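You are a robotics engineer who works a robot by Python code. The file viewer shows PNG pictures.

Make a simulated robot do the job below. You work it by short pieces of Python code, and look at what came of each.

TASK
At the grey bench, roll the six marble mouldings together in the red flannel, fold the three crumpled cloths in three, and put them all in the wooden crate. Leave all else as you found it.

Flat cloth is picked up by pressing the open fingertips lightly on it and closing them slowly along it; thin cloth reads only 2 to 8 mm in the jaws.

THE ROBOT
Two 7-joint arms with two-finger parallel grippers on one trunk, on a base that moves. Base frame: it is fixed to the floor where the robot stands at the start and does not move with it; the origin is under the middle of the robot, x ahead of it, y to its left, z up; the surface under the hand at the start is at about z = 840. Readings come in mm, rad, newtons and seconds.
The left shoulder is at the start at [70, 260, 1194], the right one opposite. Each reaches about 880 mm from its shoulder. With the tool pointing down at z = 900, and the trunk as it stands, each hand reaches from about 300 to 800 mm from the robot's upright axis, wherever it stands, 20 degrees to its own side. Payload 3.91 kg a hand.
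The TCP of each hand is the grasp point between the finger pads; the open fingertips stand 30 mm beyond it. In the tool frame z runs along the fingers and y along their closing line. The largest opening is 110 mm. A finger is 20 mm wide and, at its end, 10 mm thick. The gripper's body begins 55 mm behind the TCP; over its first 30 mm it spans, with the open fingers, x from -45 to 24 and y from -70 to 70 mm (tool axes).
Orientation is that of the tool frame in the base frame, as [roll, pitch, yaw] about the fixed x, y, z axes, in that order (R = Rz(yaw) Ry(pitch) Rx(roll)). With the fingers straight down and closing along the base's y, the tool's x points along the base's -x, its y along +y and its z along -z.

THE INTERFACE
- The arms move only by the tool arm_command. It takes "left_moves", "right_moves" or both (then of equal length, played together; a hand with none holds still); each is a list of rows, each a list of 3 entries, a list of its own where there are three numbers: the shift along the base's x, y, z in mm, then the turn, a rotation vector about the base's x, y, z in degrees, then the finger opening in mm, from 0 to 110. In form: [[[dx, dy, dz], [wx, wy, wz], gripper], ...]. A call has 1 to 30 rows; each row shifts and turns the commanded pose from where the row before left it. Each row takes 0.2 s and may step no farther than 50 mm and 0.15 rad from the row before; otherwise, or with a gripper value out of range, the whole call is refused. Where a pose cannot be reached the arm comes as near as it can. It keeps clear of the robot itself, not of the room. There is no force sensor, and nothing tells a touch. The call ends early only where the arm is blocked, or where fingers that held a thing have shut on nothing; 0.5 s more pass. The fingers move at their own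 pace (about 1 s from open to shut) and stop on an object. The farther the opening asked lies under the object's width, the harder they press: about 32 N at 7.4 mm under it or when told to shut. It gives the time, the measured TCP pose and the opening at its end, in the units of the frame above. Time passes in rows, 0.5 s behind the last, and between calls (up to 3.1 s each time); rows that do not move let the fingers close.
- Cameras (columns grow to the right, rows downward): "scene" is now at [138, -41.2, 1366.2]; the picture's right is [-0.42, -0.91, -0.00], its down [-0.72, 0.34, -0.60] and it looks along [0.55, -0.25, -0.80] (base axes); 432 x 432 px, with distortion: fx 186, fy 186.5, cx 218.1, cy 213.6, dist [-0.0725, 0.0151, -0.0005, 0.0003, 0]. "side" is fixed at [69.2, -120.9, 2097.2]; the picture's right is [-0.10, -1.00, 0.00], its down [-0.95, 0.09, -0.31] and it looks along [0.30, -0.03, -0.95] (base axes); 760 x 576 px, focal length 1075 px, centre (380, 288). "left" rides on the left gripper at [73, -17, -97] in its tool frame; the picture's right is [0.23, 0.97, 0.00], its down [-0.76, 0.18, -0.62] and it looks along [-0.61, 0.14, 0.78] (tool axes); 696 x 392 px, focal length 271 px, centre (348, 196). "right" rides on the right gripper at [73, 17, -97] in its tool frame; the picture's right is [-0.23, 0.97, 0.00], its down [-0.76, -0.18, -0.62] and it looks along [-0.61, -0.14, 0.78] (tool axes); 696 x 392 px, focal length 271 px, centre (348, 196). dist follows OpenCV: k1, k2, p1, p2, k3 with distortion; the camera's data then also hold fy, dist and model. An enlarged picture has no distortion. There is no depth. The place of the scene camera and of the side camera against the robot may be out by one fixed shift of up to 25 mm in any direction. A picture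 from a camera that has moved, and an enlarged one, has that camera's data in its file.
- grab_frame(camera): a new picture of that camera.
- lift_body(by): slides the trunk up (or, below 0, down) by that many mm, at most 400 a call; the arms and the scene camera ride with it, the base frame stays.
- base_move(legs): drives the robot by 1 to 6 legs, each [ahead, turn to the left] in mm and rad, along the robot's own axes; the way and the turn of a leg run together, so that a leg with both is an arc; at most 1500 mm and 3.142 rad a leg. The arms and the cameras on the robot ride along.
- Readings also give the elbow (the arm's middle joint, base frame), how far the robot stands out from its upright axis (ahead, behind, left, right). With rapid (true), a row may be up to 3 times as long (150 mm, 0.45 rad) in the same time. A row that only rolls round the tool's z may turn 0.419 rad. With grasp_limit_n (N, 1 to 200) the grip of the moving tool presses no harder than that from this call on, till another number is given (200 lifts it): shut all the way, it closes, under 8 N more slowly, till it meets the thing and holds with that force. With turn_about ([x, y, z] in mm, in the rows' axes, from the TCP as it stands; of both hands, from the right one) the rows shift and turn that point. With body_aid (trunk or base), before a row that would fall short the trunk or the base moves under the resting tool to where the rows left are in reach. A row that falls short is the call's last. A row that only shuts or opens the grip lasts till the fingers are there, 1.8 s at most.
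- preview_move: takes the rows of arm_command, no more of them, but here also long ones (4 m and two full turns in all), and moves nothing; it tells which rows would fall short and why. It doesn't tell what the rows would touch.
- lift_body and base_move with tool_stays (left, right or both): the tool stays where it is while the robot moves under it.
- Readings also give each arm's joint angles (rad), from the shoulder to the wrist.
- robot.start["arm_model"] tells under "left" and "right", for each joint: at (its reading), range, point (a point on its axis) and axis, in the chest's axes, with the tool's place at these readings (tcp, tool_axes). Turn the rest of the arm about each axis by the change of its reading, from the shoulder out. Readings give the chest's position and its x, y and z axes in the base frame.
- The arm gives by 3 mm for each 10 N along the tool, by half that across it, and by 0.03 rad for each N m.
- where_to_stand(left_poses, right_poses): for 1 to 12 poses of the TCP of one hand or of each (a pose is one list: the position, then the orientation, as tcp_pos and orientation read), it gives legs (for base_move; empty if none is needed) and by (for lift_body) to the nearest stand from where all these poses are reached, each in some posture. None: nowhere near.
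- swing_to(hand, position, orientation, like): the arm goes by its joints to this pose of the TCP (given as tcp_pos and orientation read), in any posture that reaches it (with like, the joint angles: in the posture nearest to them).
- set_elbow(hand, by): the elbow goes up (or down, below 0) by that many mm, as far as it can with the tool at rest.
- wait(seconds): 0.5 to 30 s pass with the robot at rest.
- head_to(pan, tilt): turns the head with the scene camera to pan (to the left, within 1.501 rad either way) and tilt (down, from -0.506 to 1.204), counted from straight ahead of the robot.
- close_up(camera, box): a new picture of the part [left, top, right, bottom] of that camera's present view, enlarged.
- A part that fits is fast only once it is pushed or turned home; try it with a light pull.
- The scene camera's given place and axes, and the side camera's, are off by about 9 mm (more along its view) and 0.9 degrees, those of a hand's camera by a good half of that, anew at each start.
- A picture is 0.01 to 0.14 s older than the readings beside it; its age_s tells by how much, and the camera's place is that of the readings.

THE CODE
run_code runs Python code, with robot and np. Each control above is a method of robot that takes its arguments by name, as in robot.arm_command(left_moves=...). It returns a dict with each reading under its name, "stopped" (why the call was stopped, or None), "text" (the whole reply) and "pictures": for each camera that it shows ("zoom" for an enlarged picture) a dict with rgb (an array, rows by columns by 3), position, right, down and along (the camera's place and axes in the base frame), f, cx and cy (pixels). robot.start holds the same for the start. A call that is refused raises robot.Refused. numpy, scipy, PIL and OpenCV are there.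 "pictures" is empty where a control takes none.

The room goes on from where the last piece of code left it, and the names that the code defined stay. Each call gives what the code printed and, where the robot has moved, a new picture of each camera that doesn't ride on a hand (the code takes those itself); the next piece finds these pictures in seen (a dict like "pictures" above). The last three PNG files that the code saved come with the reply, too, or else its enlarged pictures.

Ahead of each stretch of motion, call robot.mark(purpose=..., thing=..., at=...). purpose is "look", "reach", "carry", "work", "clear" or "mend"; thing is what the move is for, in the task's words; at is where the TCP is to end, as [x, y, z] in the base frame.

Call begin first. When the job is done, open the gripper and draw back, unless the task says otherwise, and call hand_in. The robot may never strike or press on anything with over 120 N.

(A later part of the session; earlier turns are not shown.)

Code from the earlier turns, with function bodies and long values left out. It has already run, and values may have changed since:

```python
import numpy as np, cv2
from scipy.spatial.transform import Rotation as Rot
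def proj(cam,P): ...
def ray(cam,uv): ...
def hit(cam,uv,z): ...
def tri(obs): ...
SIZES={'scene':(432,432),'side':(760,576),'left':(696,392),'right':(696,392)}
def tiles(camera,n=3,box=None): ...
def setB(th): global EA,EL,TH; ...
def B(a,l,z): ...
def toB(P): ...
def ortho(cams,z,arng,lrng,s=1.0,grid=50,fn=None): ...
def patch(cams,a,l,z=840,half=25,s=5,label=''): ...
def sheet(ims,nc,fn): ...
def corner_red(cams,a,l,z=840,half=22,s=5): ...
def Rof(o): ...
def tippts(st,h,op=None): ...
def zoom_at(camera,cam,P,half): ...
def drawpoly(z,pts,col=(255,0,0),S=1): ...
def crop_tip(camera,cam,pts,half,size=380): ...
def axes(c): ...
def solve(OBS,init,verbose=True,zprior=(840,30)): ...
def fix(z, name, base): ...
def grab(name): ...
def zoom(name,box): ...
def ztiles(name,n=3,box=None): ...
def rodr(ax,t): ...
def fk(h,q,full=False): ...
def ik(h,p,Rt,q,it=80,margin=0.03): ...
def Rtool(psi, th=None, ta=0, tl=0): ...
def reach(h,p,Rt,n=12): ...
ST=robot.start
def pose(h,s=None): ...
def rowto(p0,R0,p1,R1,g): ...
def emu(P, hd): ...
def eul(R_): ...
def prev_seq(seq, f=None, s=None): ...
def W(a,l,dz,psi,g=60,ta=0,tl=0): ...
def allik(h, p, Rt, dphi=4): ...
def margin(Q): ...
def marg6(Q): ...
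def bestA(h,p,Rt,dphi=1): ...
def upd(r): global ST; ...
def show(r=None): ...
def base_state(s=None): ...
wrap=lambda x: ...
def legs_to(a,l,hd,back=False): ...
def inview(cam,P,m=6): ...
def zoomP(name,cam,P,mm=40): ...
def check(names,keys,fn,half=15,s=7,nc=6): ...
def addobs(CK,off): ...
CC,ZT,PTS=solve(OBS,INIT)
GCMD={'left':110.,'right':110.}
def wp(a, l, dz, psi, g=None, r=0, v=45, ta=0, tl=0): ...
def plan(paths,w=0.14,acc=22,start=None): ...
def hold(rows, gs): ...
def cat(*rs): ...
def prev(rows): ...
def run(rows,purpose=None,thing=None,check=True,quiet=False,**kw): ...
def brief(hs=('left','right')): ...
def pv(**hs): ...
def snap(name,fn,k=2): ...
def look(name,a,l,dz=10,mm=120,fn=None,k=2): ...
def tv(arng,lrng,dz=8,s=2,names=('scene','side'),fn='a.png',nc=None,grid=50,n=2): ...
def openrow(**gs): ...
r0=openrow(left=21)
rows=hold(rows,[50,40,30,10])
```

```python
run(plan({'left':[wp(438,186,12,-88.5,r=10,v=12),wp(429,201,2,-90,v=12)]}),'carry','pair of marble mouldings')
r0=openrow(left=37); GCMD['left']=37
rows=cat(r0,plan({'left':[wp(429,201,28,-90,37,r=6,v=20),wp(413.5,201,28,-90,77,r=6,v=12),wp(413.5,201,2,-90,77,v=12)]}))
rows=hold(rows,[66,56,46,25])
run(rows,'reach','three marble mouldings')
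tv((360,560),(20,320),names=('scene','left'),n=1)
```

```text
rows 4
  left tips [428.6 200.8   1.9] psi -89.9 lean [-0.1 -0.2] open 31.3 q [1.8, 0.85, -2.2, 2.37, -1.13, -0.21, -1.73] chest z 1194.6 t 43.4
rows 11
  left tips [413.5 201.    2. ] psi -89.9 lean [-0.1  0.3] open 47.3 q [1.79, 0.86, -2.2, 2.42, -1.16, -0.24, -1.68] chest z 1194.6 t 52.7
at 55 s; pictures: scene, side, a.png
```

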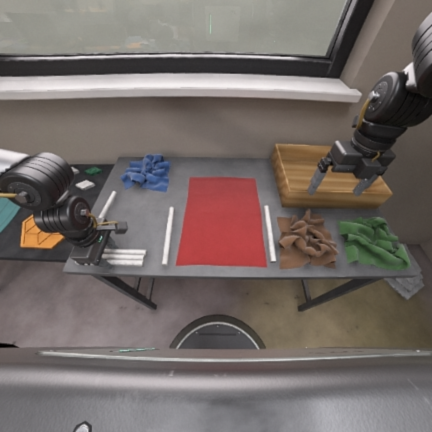

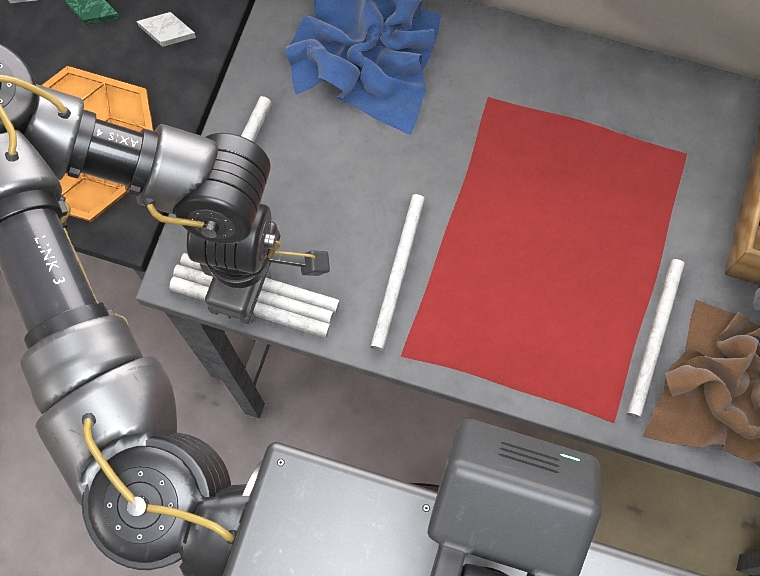

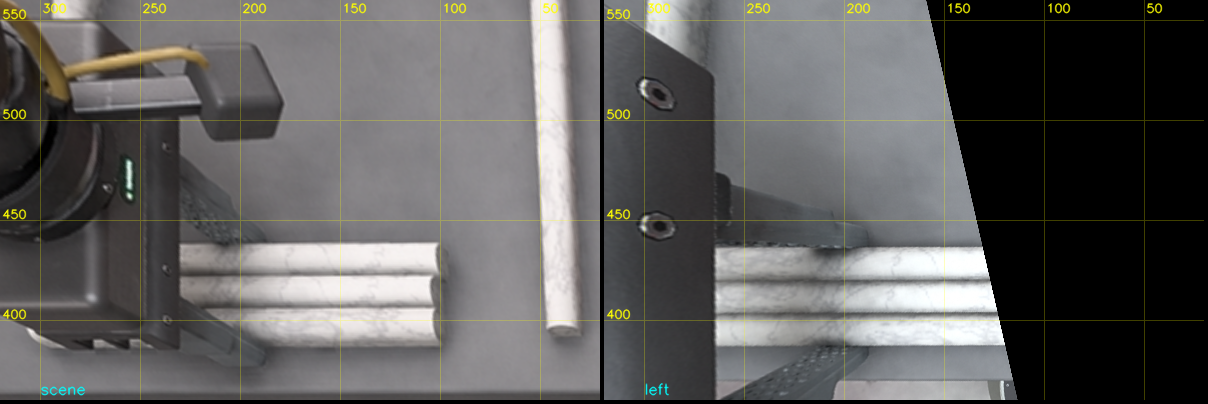

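```python
run(plan({'left':[wp(414,201,45,-90,r=15,v=20),wp(532.5,-125,45,-90,r=20,v=38),wp(532.5,-125,4.0,-90,v=10)]}),'carry','three marble mouldings onto the red flannel')
tv((440,620),(-280,30),names=('scene','left'),n=1)
z=look('scene',532,-125,20,150,'b.png')
```

```text
rows 16
  left tips [ 531.8 -125.5    3.4] psi -90.4 lean [ 0.  -0.1] open 47.3 q [1.73, -0.07, -2.01, 1.67, -1.11, 0.11, -1.43] chest z 1193.4 t 61.3
at 65 s; pictures: scene, side, a.png, b.png
```

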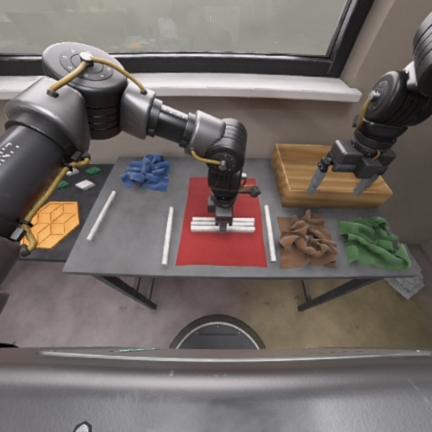

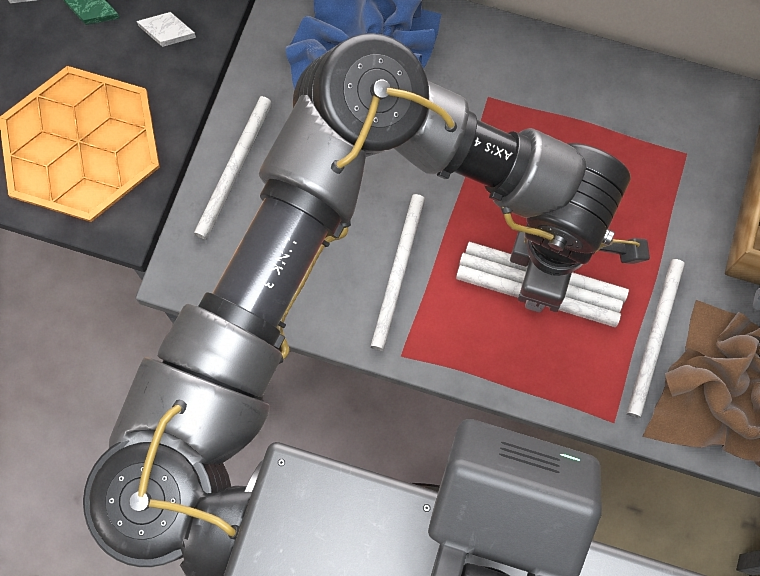

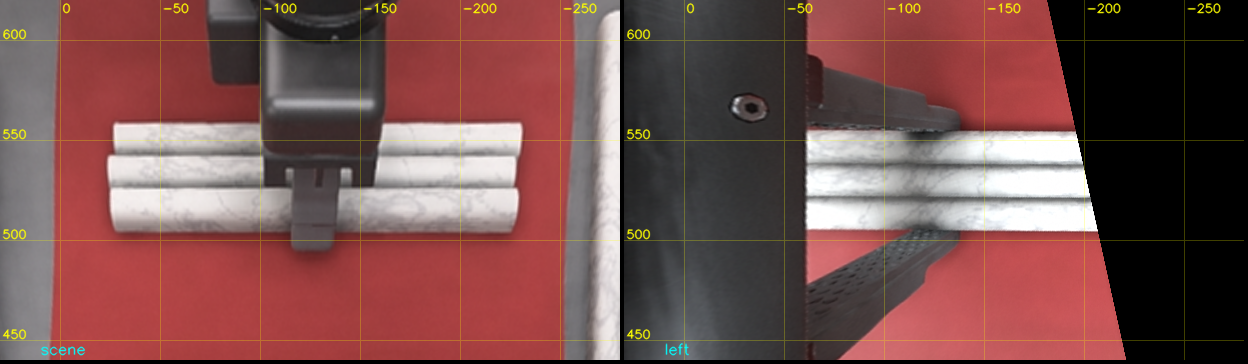

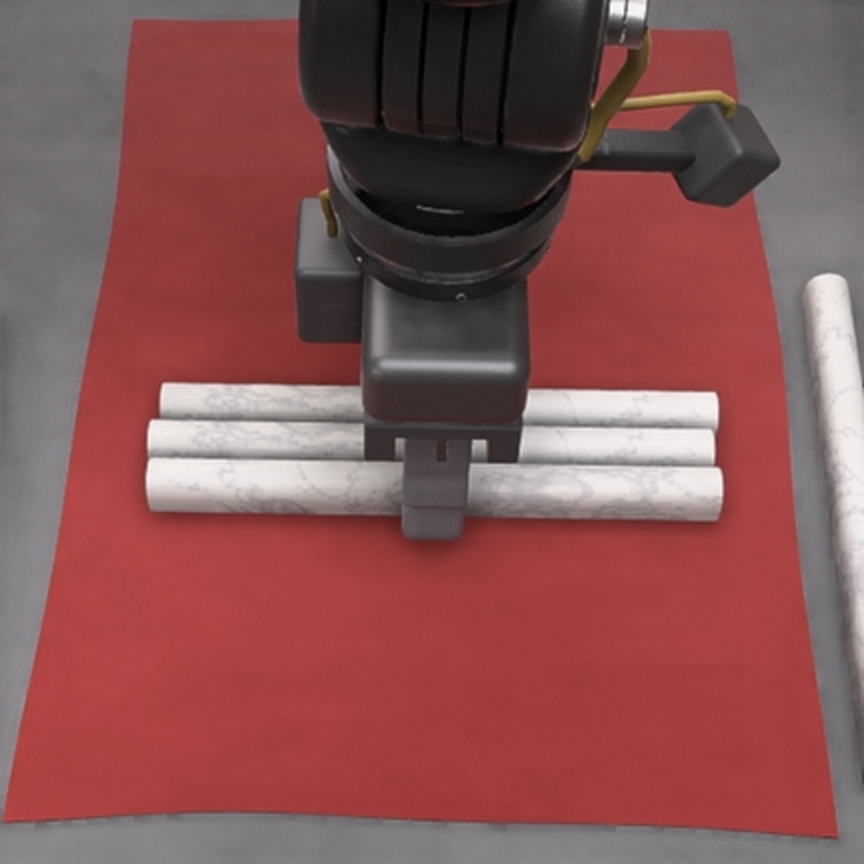

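```python
r0=openrow(left=58); GCMD['left']=58
rows=cat(r0,plan({'left':[wp(532,-125,55,-90,58,r=25,v=25),wp(565,283,65,-3.5,40,r=25),wp(565,283,32,-3.5,40,v=20)]}))
run(rows,'reach','marble moulding at the left')
tv((380,690),(-280,340),names=('scene','left'),n=1,s=1.1)
```

```text
rows 17
  left tips [565.6 283.8  32.7] psi -3.2 lean [-0.1  0.3] open 40.5 q [1.83, 0.89, -2.1, 1.79, -1.23, 0.09, -0.76] chest z 1194.2 t 71.5
at 72 s; pictures: scene, side, a.png
```

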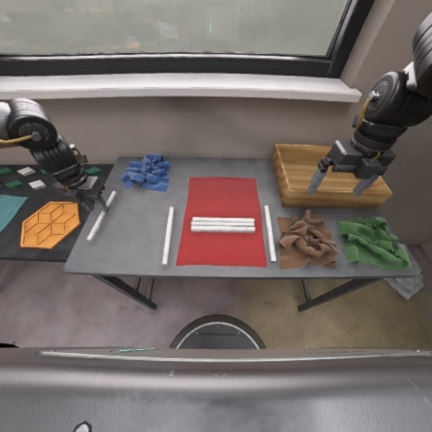

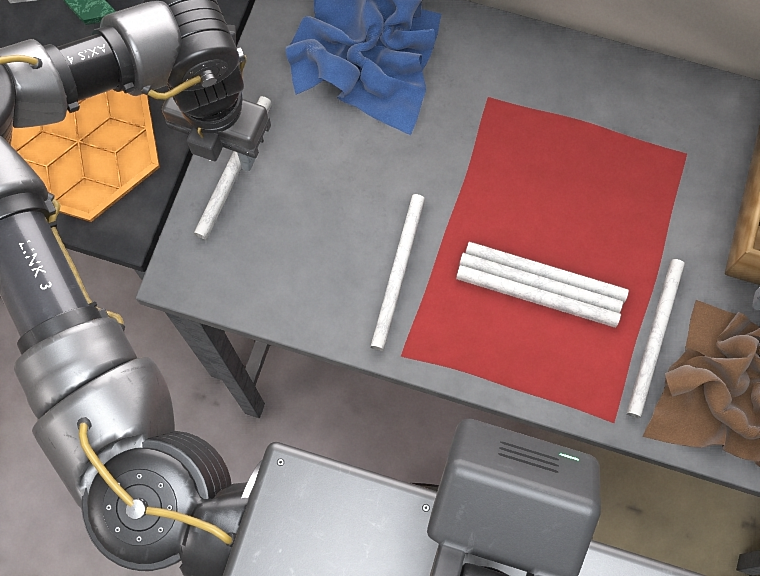

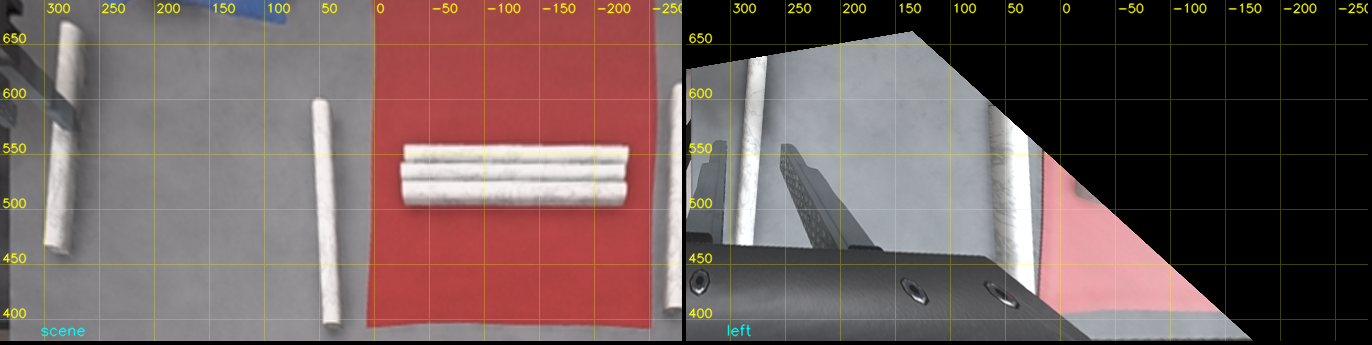

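```python
rows=hold(plan({'left':[wp(564.5,282.5,2,-3.5,40,v=15)]}),[28,0])
run(rows,'reach','marble moulding at the left')
assert 13<ST['left_opening']<18
run(plan({'left':[wp(564,282,38,-3.5,r=20,v=25),wp(494.3,74,38,2.9,r=20,v=35),wp(494.3,74,2.2,2.9,v=12)]}),'carry','marble moulding')
tv((380,620),(-20,130),names=('scene','side','left'),n=1,s=2.5)
```

```text
rows 5
  left tips [565.1 282.7   1.9] psi -3.7 lean [-0.  -0.3] open 15.3 q [1.77, 0.88, -2.13, 1.76, -1.15, 0.06, -0.79] chest z 1193.7 t 73.4
rows 11
  left tips [493.9  73.6   2.4] psi 3.2 lean [0.2 0.2] open 15.3 q [1.7, 0.47, -2.0, 2.13, -1.2, -0.1, 0.09] chest z 1195.0 t 76.1
at 76 s; pictures: scene, side, a.png
```

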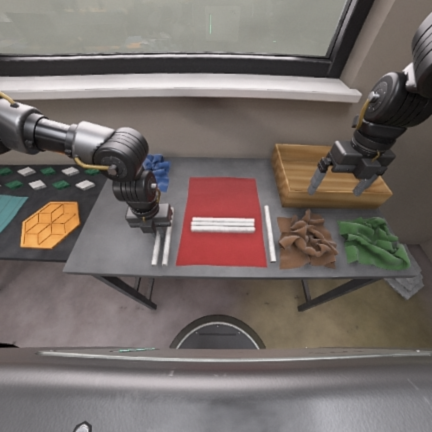

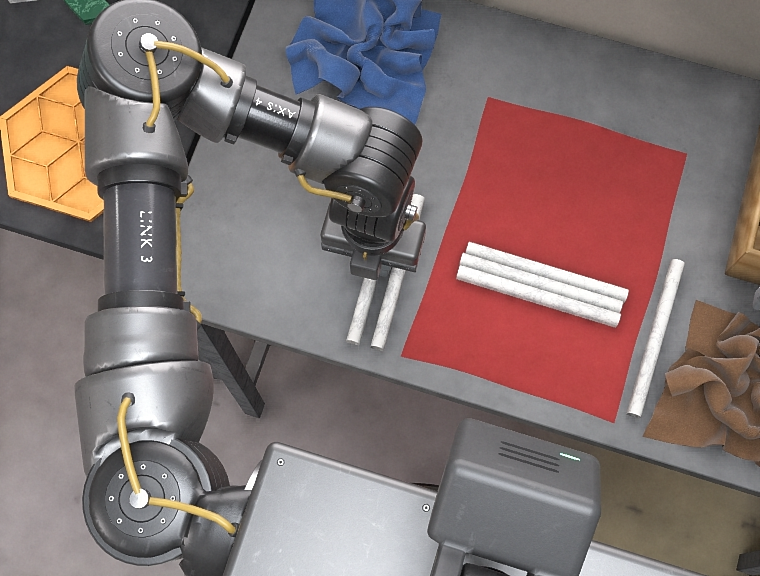

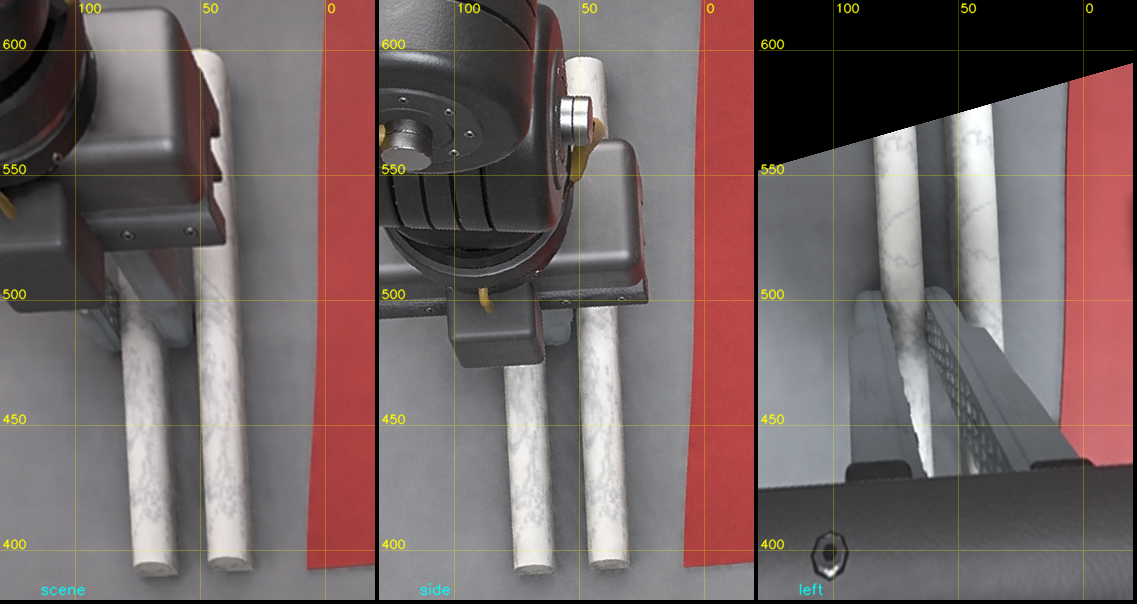

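```python
r0=openrow(left=21); GCMD['left']=21
rows=cat(r0,plan({'left':[wp(494.3,74,28,2.9,21,r=6,v=20),wp(495,58.5,28,2.9,60,r=6,v=12),wp(495,58.5,2,2.9,60,v=12)]}))
rows=hold(rows,[50,40,30,10])
run(rows,'reach','pair of marble mouldings')
assert 29<ST['left_opening']<34
run(plan({'left':[wp(495,58,52,2.9,r=15,v=22),wp(531.5,-125.5,56,89.6,r=12,v=35),wp(531.5,-125.5,27,89.6,v=12)]}),'carry','pair of marble mouldings onto the row of three')
c=snap('left','b.png')
z=look('scene',532,-125,20,130,'c.png')
tv((470,600),(-260,10),dz=18,names=('scene','left'),n=1,s=2.5)
```

```text
rows 11
  left tips [495.1  58.8   2.4] psi 2.7 lean [0.2 0.1] open 31.3 q [1.69, 0.43, -1.98, 2.11, -1.21, -0.1, 0.11] chest z 1195.0 t 84.9
rows 17
  left tips [ 530.7 -125.6   26.3] psi 89.6 lean [-0.1 -0.3] open 31.3 q [1.72, -0.04, -1.92, 1.68, -1.2, 0.11, 1.7] chest z 1194.0 t 89.5
at 94 s; pictures: scene, side, b.png, c.png, a.png
```

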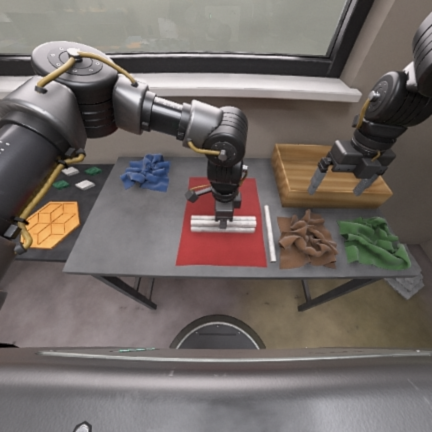

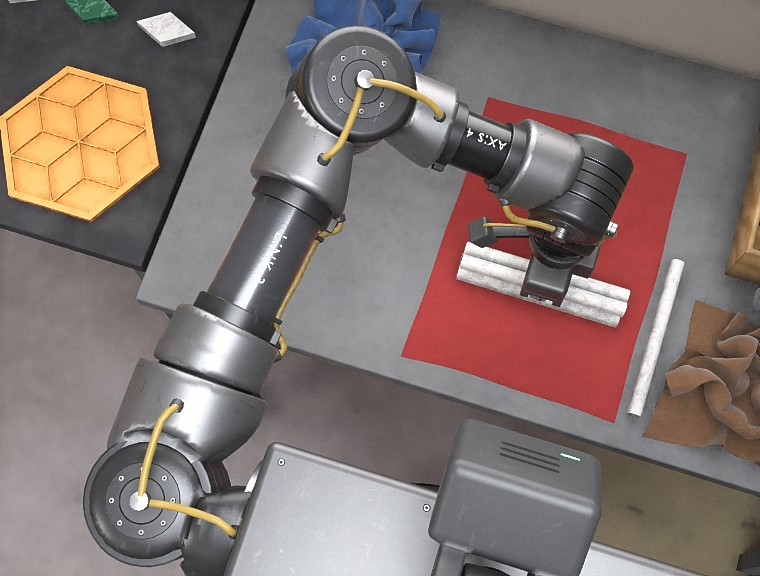

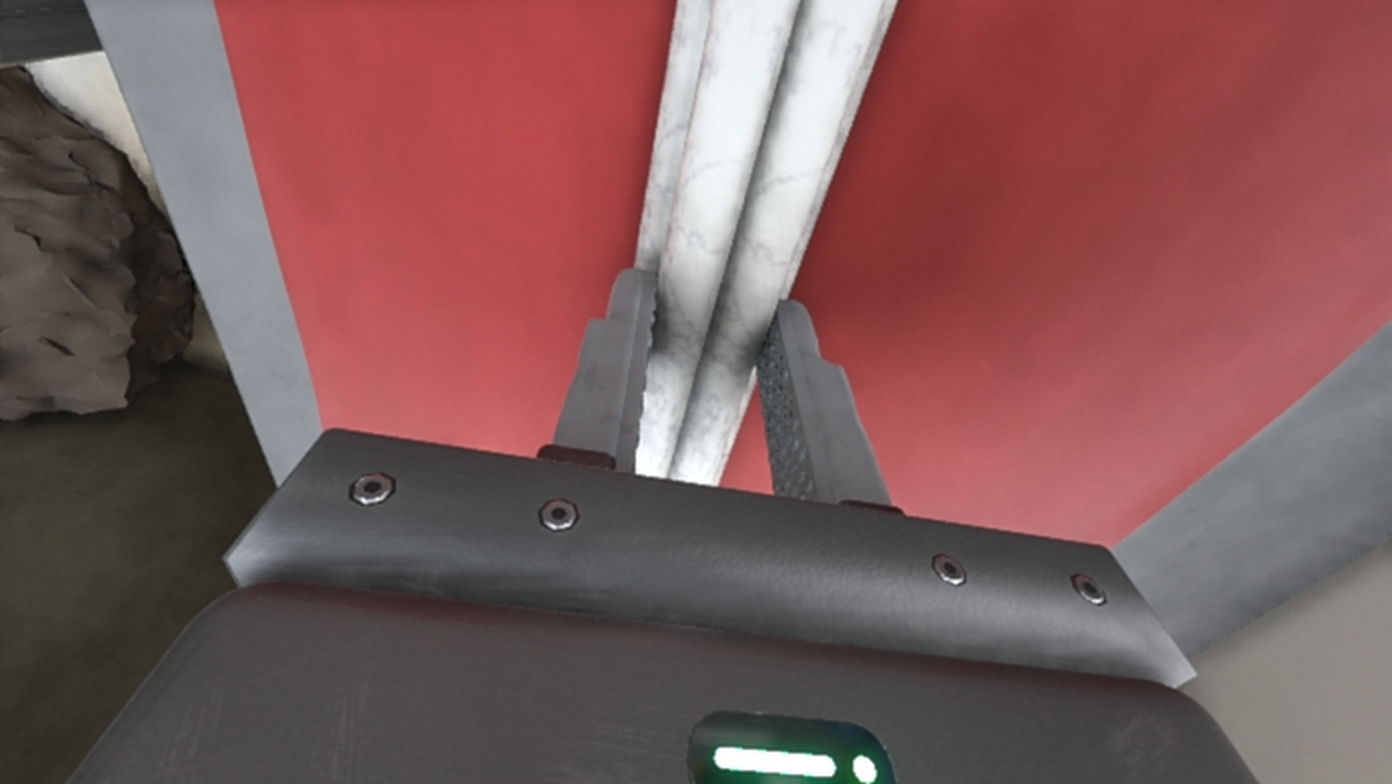

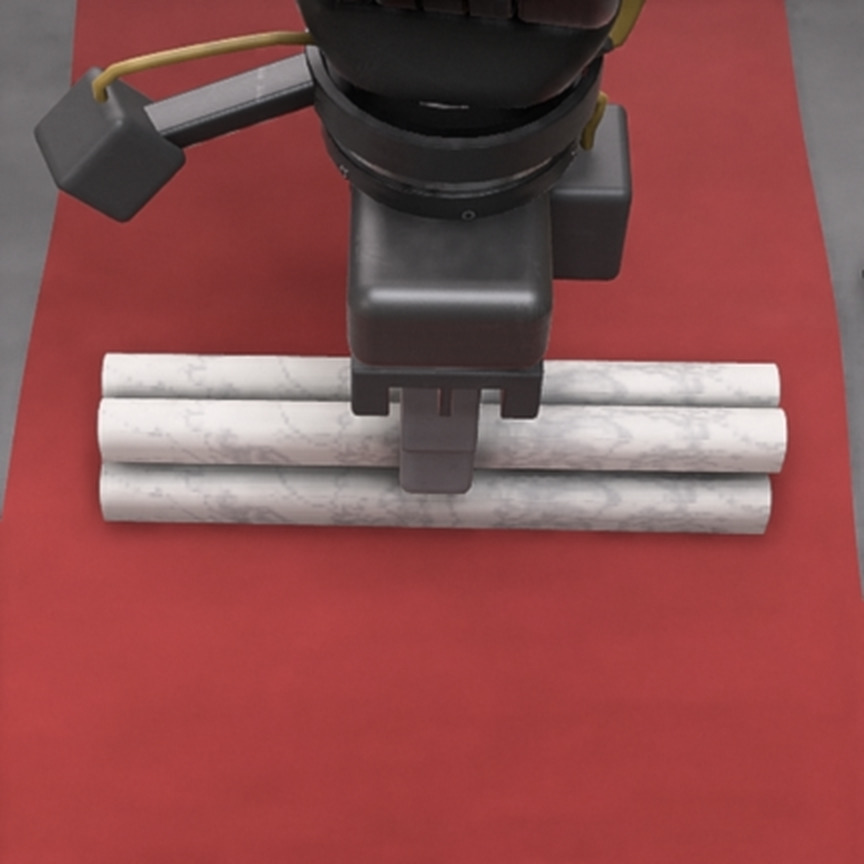

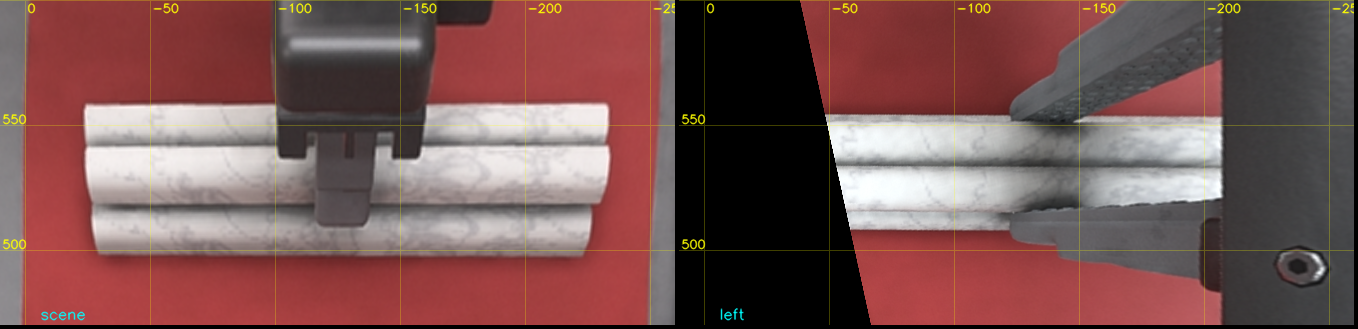

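```python
run(plan({'left':[wp(531.2,-125.5,19.8,89.6,v=5)]}),'carry','pair of marble mouldings onto the row of three')
r0=openrow(left=41,right=110); GCMD['left']=41
rows=cat(r0,plan({'left':[wp(531,-125,70,90,41,r=20,v=22),wp(440,50,75,90,34,r=20),wp(430,60,70,90,34)],
                  'right':[wp(521,-380,165,0,100,r=20),wp(510,-275,62,-1.7,30,r=20),wp(510,-275,32,-1.7,30,v=20)]}))
rows={'right':rows['right'],'left':rows['left']}
run(rows,'reach','last marble moulding')
z=look('scene',532,-160,20,170,'c.png')
tv((390,630),(-330,-200),dz=8,names=('scene','right'),n=1,s=3)
```

```text
rows 2
  left tips [ 531.7 -125.9   19.5] psi 89.6 lean [0.4 0.2] open 31.3 q [1.71, -0.05, -1.93, 1.67, -1.2, 0.1, 1.7] chest z 1194.0 t 97.2
rows 11
  right tips [ 509.5 -274.7   31.9] psi -1.5 lean [-0.1 -0.2] open 29.9 q [1.87, 0.33, -2.13, 2.09, -1.04, 0.03, 0.15] chest z 1193.9 t 100.9
  left tips [430.5  60.5  71.1] psi 90.1 lean [-0.1 -0.2] open 34.3 q [1.89, 0.43, -1.96, 2.43, -1.18, 0.0, 1.94] chest z 1193.9 t 100.9
at 101 s; pictures: scene, side, c.png, a.png
```

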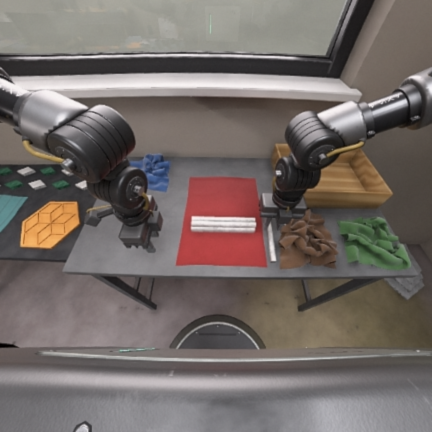

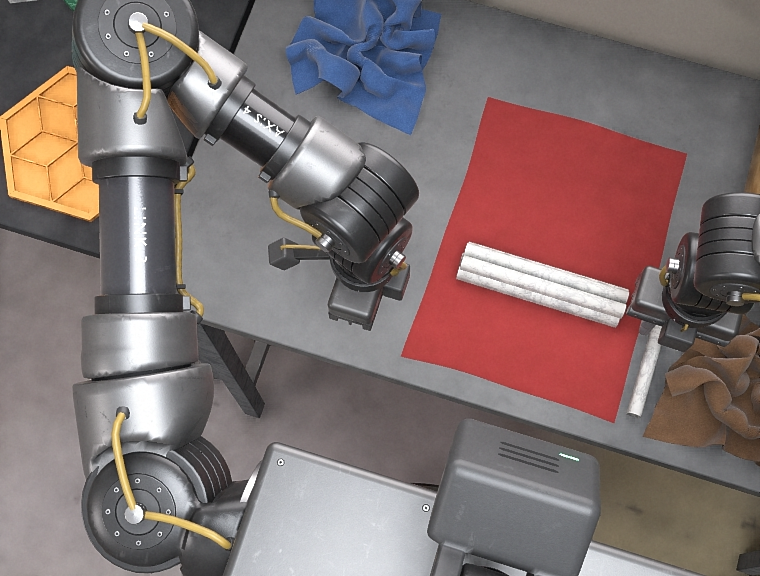

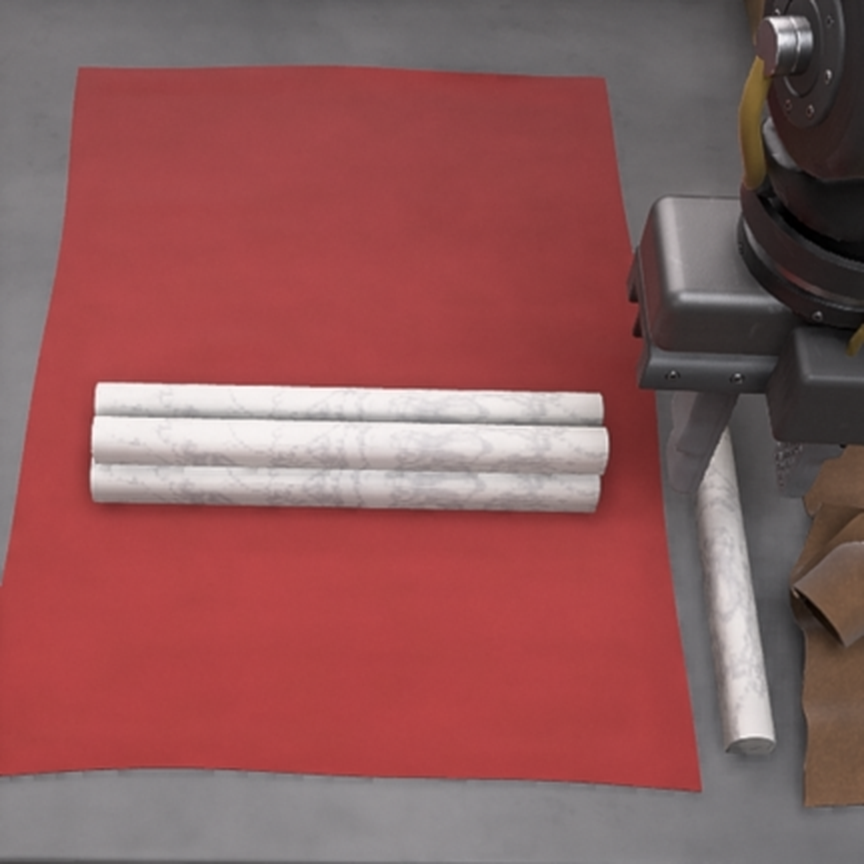

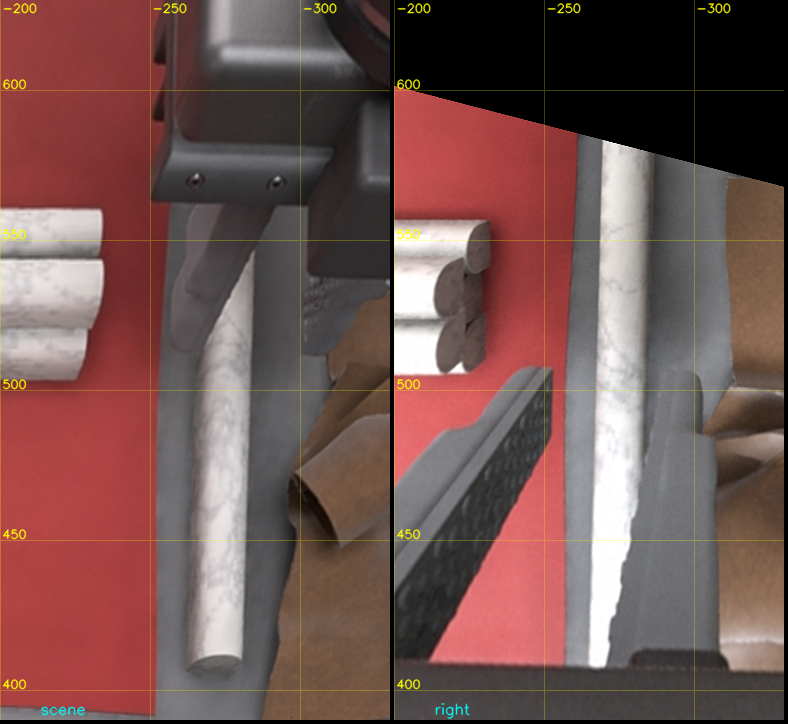

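```python
rows=hold(plan({'right':[wp(510,-275,3.7,-1.7,27,v=12)]}),[0])
run(rows,'reach','last marble moulding',grasp_limit_n=30)
assert 13<ST['right_opening']<18
run(plan({'right':[wp(510,-275,78,-1.7,r=15,v=25),wp(531.3,-125.5,72,-90.4,r=12,v=35),wp(531.3,-125.5,42,-90.4,v=12)]}),'carry','last marble moulding onto the stack')
c=snap('right','b.png')
tv((470,600),(-260,10),dz=30,names=('scene','right'),n=1,s=2.5)
```

```text
rows 4
  right tips [ 510.3 -274.9    3.4] psi -2.1 lean [0.2 0.4] open 15.3 q [1.82, 0.32, -2.18, 2.07, -1.0, -0.04, 0.14] chest z 1193.6 t 102.5
rows 18
  right tips [ 531.5 -125.8   42.7] psi -90.1 lean [-0.3  0.1] open 15.3 q [1.78, -0.01, -1.94, 1.74, -1.17, 0.15, 1.75] chest z 1193.6 t 106.6
at 107 s; pictures: scene, side, b.png, a.png
```

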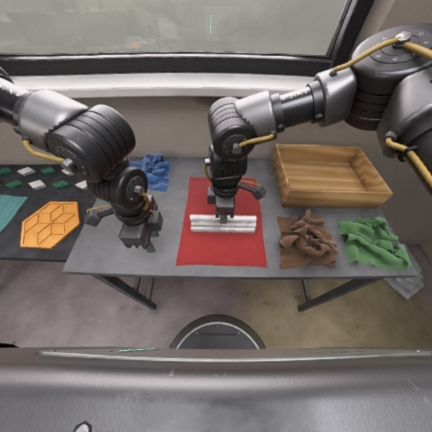

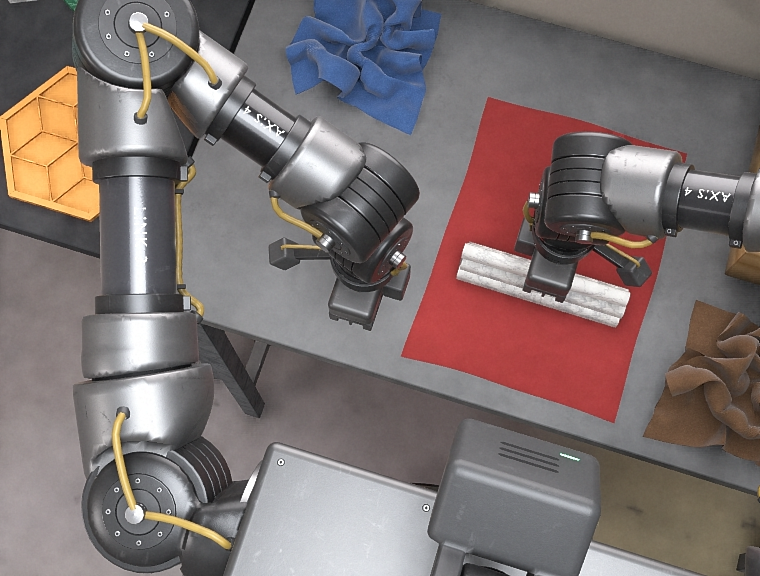

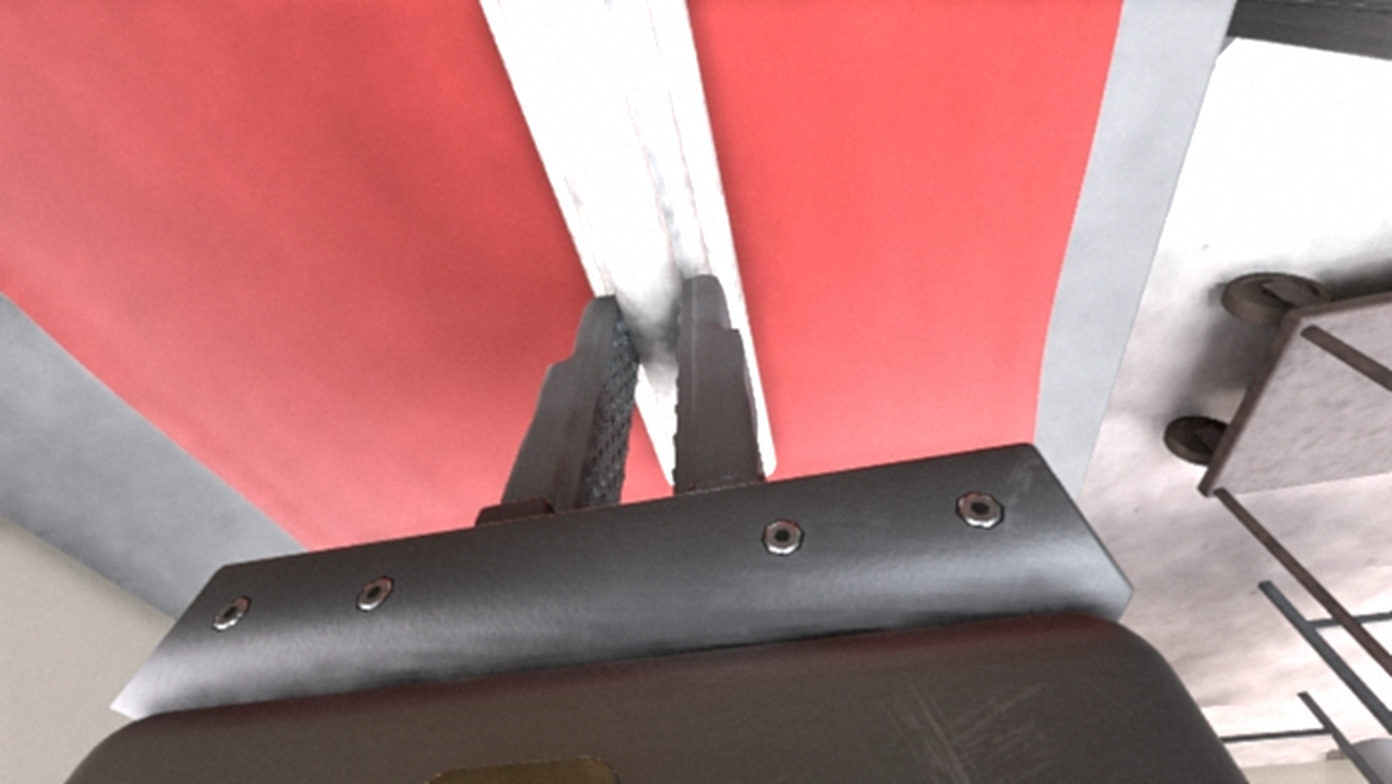

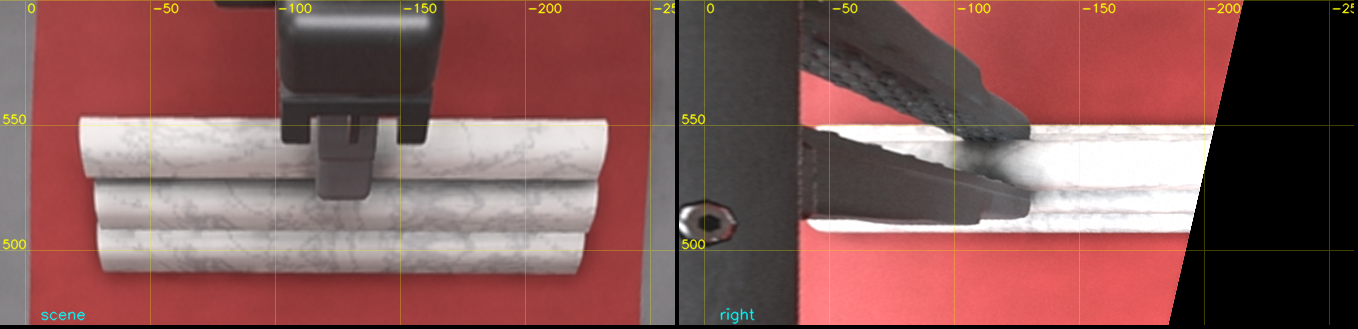

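```python
run(plan({'right':[wp(530.4,-125.5,36.2,-90.4,v=5)]}),'carry','last marble moulding onto the stack')
r0=openrow(right=26,left=34); GCMD['right']=26
rows=cat(r0,plan({'right':[wp(530,-126,75,-90,32,r=15,v=20),wp(419.5,-208,60,-90,32,r=25,v=35),wp(419.5,-208,14,-90,32,v=18)],
                  'left':[wp(429,57,70,90,34,r=15),wp(421,-38,60,90,32,r=25),wp(421,-38,14,90,32,v=18)]}))
print(prev(rows))
run(rows,'reach','near edge of the red flannel')
snap('left','b.png',1); snap('right','c.png',1)
tv((370,600),(-280,30),dz=2,names=('scene','side'),n=1,s=2.2)
```

```text
rows 2
  right tips [ 531.  -125.7   36. ] psi -90.6 lean [ 0.2 -0. ] open 15.3 q [1.77, -0.01, -1.95, 1.74, -1.16, 0.13, 1.76] chest z 1193.6 t 107.4
every row is in reach
rows 10
  right tips [ 419.3 -207.5   14.2] psi -90.1 lean [ 0.1 -0. ] open 32.3 q [1.73, 0.13, -1.97, 2.28, -1.18, -0.12, 2.11] chest z 1193.6 t 110.2
  left tips [420.5 -37.5  13.9] psi 90.0 lean [-0.2 -0.2] open 31.3 q [1.74, 0.11, -1.98, 2.26, -1.16, -0.11, 2.08] chest z 1193.6 t 110.2
at 110 s; pictures: scene, side, b.png, c.png, a.png
```

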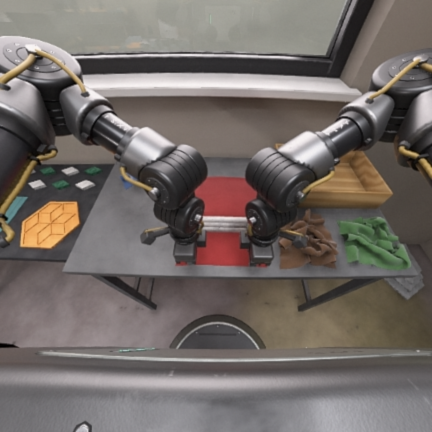

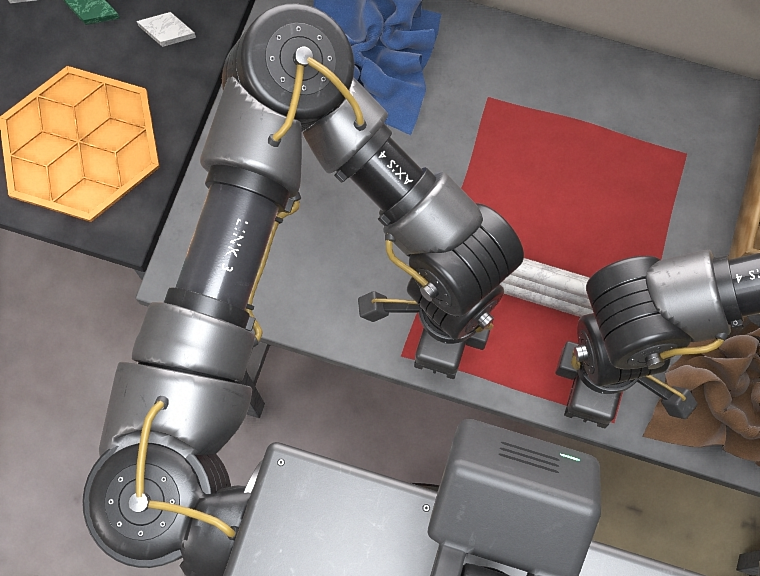

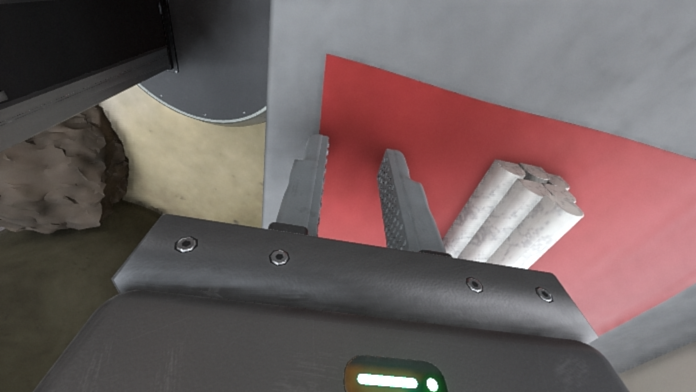

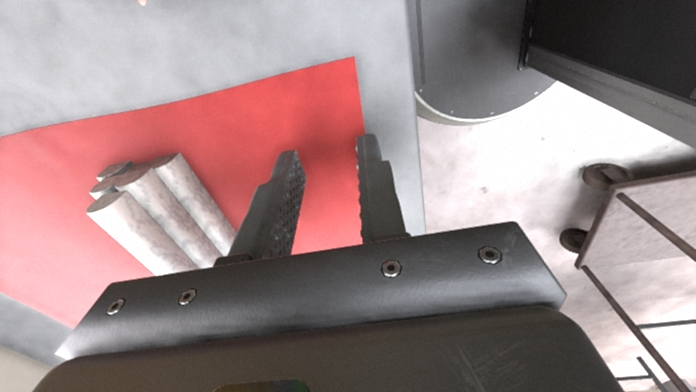

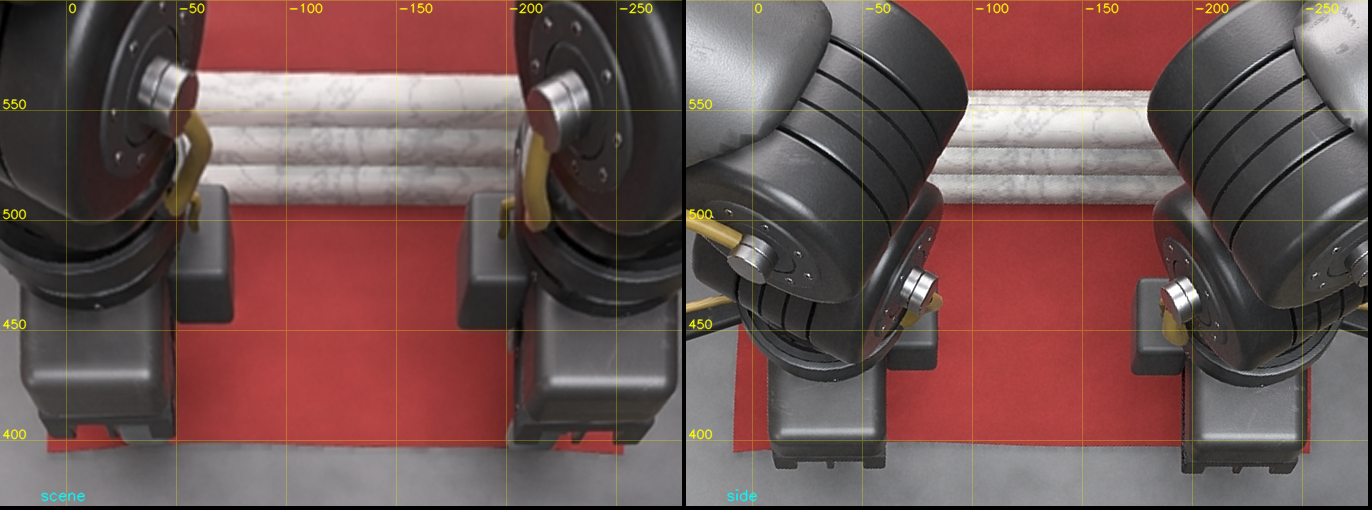

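```python
CK=check(['left','right'],['NL','NR','FL','FR'],'a.png',nc=4)
print(list(CK))
rows=plan({'left':[wp(421,-38,-0.5,90,v=6)],'right':[wp(419.5,-208,-0.5,-90,v=6)]})
run(rows,'reach','near edge of the red flannel')
z1=zoom('left',[260,90,450,220]); z2=zoom('right',[240,90,430,220]); sheet([z1['rgb'],z2['rgb']],2,'b.png')
```

```text
[('left', 'NL'), ('left', 'NR'), ('left', 'FR'), ('right', 'NL'), ('right', 'NR'), ('right', 'FL')]
rows 3
  left tips [421.  -38.3   2.7] psi 90.0 lean [-0.1  0.3] open 31.3 q [1.71, 0.1, -2.0, 2.23, -1.16, -0.13, 2.06] chest z 1194.0 t 111.3
  right tips [ 419.  -207.7    3. ] psi -90.1 lean [0.1 0.1] open 32.3 q [1.7, 0.13, -1.99, 2.26, -1.18, -0.15, 2.09] chest z 1194.0 t 111.3
at 111 s; pictures: scene, side, a.png, b.png
```

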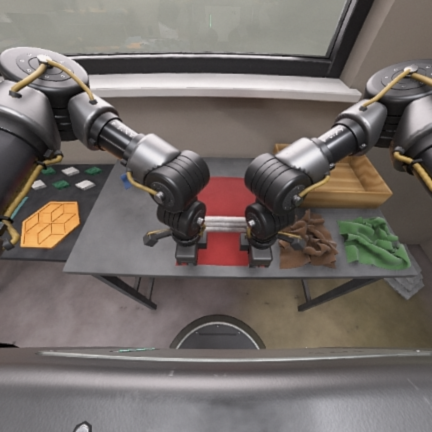

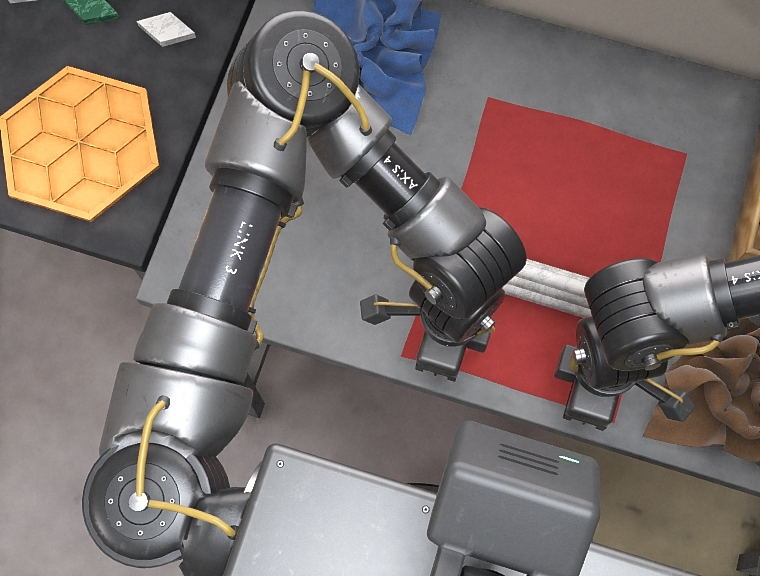

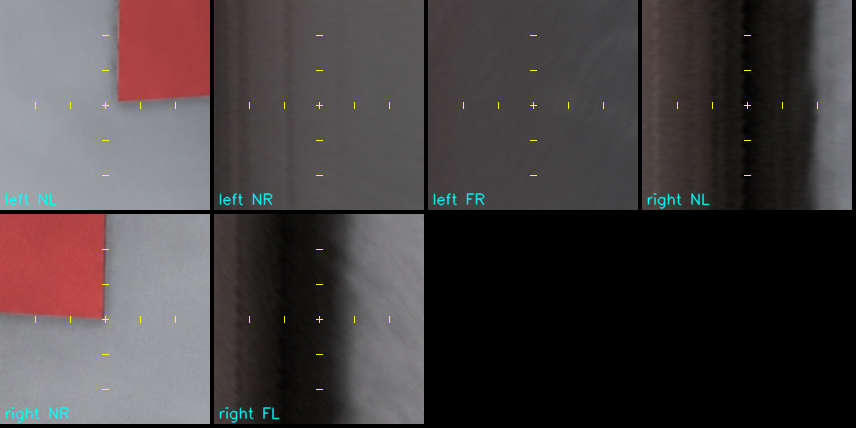

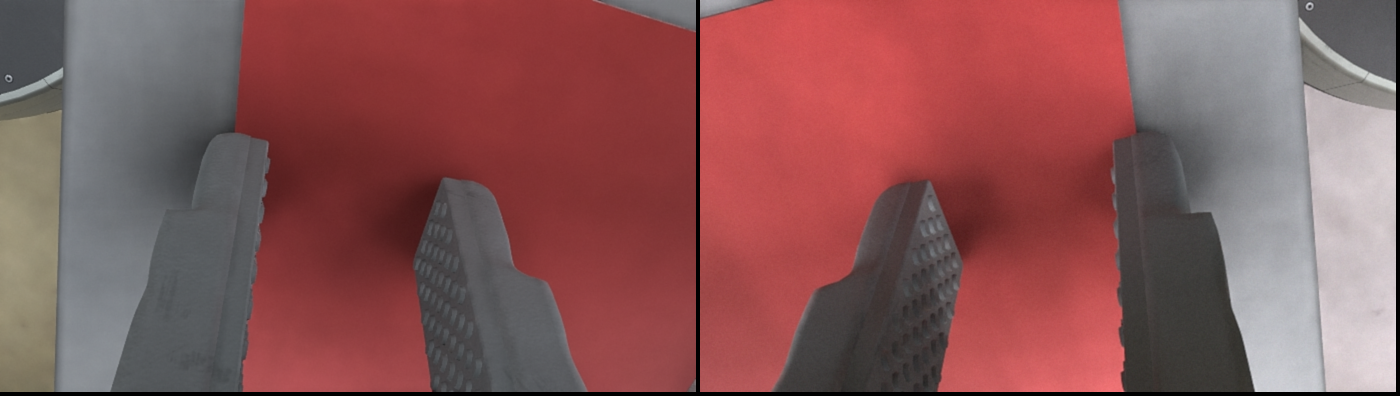

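```python
CMD={'left':[wp(421,-38,-0.5,90)['p'],Rtool(90)],'right':[wp(419.5,-208,-0.5,-90)['p'],Rtool(-90)]}
def pinchrows(g0,dirs,step=4.5,follow=0.5):
    # close from g0; the TCP moves along dirs[h] by follow*closure
    gs=list(np.linspace(g0,0,int(round(g0/step))+1)[1:]); out={}
    for h,d in dirs.items():
        rows=[];gp=g0
        for g in gs:
            m=(gp-max(g,4))*follow; gp=max(g,4); rows.append([[float(x) for x in np.asarray(d)*m],[0.,0.,0.],round(float(g),1)])
        rows.append([[0.,0.,0.],[0.,0.,0.],0.]); out[h]=rows
    return out
def advance(rows):
    for h,rr in rows.items():
        for x in rr:
            CMD[h][0]=CMD[h][0]+np.array(x[0]); CMD[h][1]=Rot.from_rotvec(np.radians(x[1])).as_matrix()@CMD[h][1]
def cstart(): return {h:(CMD[h][0],CMD[h][1],GCMD[h]) for h in CMD}
def go(rows,purpose,thing,**kw):
    if isinstance(next(iter(rows.values()))[0],dict): rows=plan(rows,start=cstart())
    r=run(rows,purpose,thing,**kw); advance(rows)
    print('   meas-cmd',{h:np.round(toB(pose(h)[0]-CMD[h][0]),1).tolist() for h in rows})
    return r
def tips(fn='b.png'):
    z1=zoom('left',[210,50,500,250]); z2=zoom('right',[190,50,480,250]); sheet([z1['rgb'],z2['rgb']],2,fn)
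go(pinchrows(32,{'left':EA,'right':EA}),'reach','near edge of the red flannel',check=False)
tips()
```

```text
rows 8
  left tips [433.2 -38.7   2.7] psi 89.8 lean [-0.1  0. ] open 2.0 q [1.71, 0.12, -2.0, 2.19, -1.15, -0.11, 2.01] chest z 1193.6 t 113.7
  right tips [ 432.3 -207.5    3.1] psi -89.7 lean [-0.2 -0.2] open 2.0 q [1.7, 0.14, -1.98, 2.22, -1.18, -0.12, 2.02] chest z 1193.6 t 113.7
   meas-cmd {'left': [-1.8, -0.7, 3.2], 'right': [-1.1, 0.7, 3.6]}
at 114 s; pictures: scene, side, b.png
```

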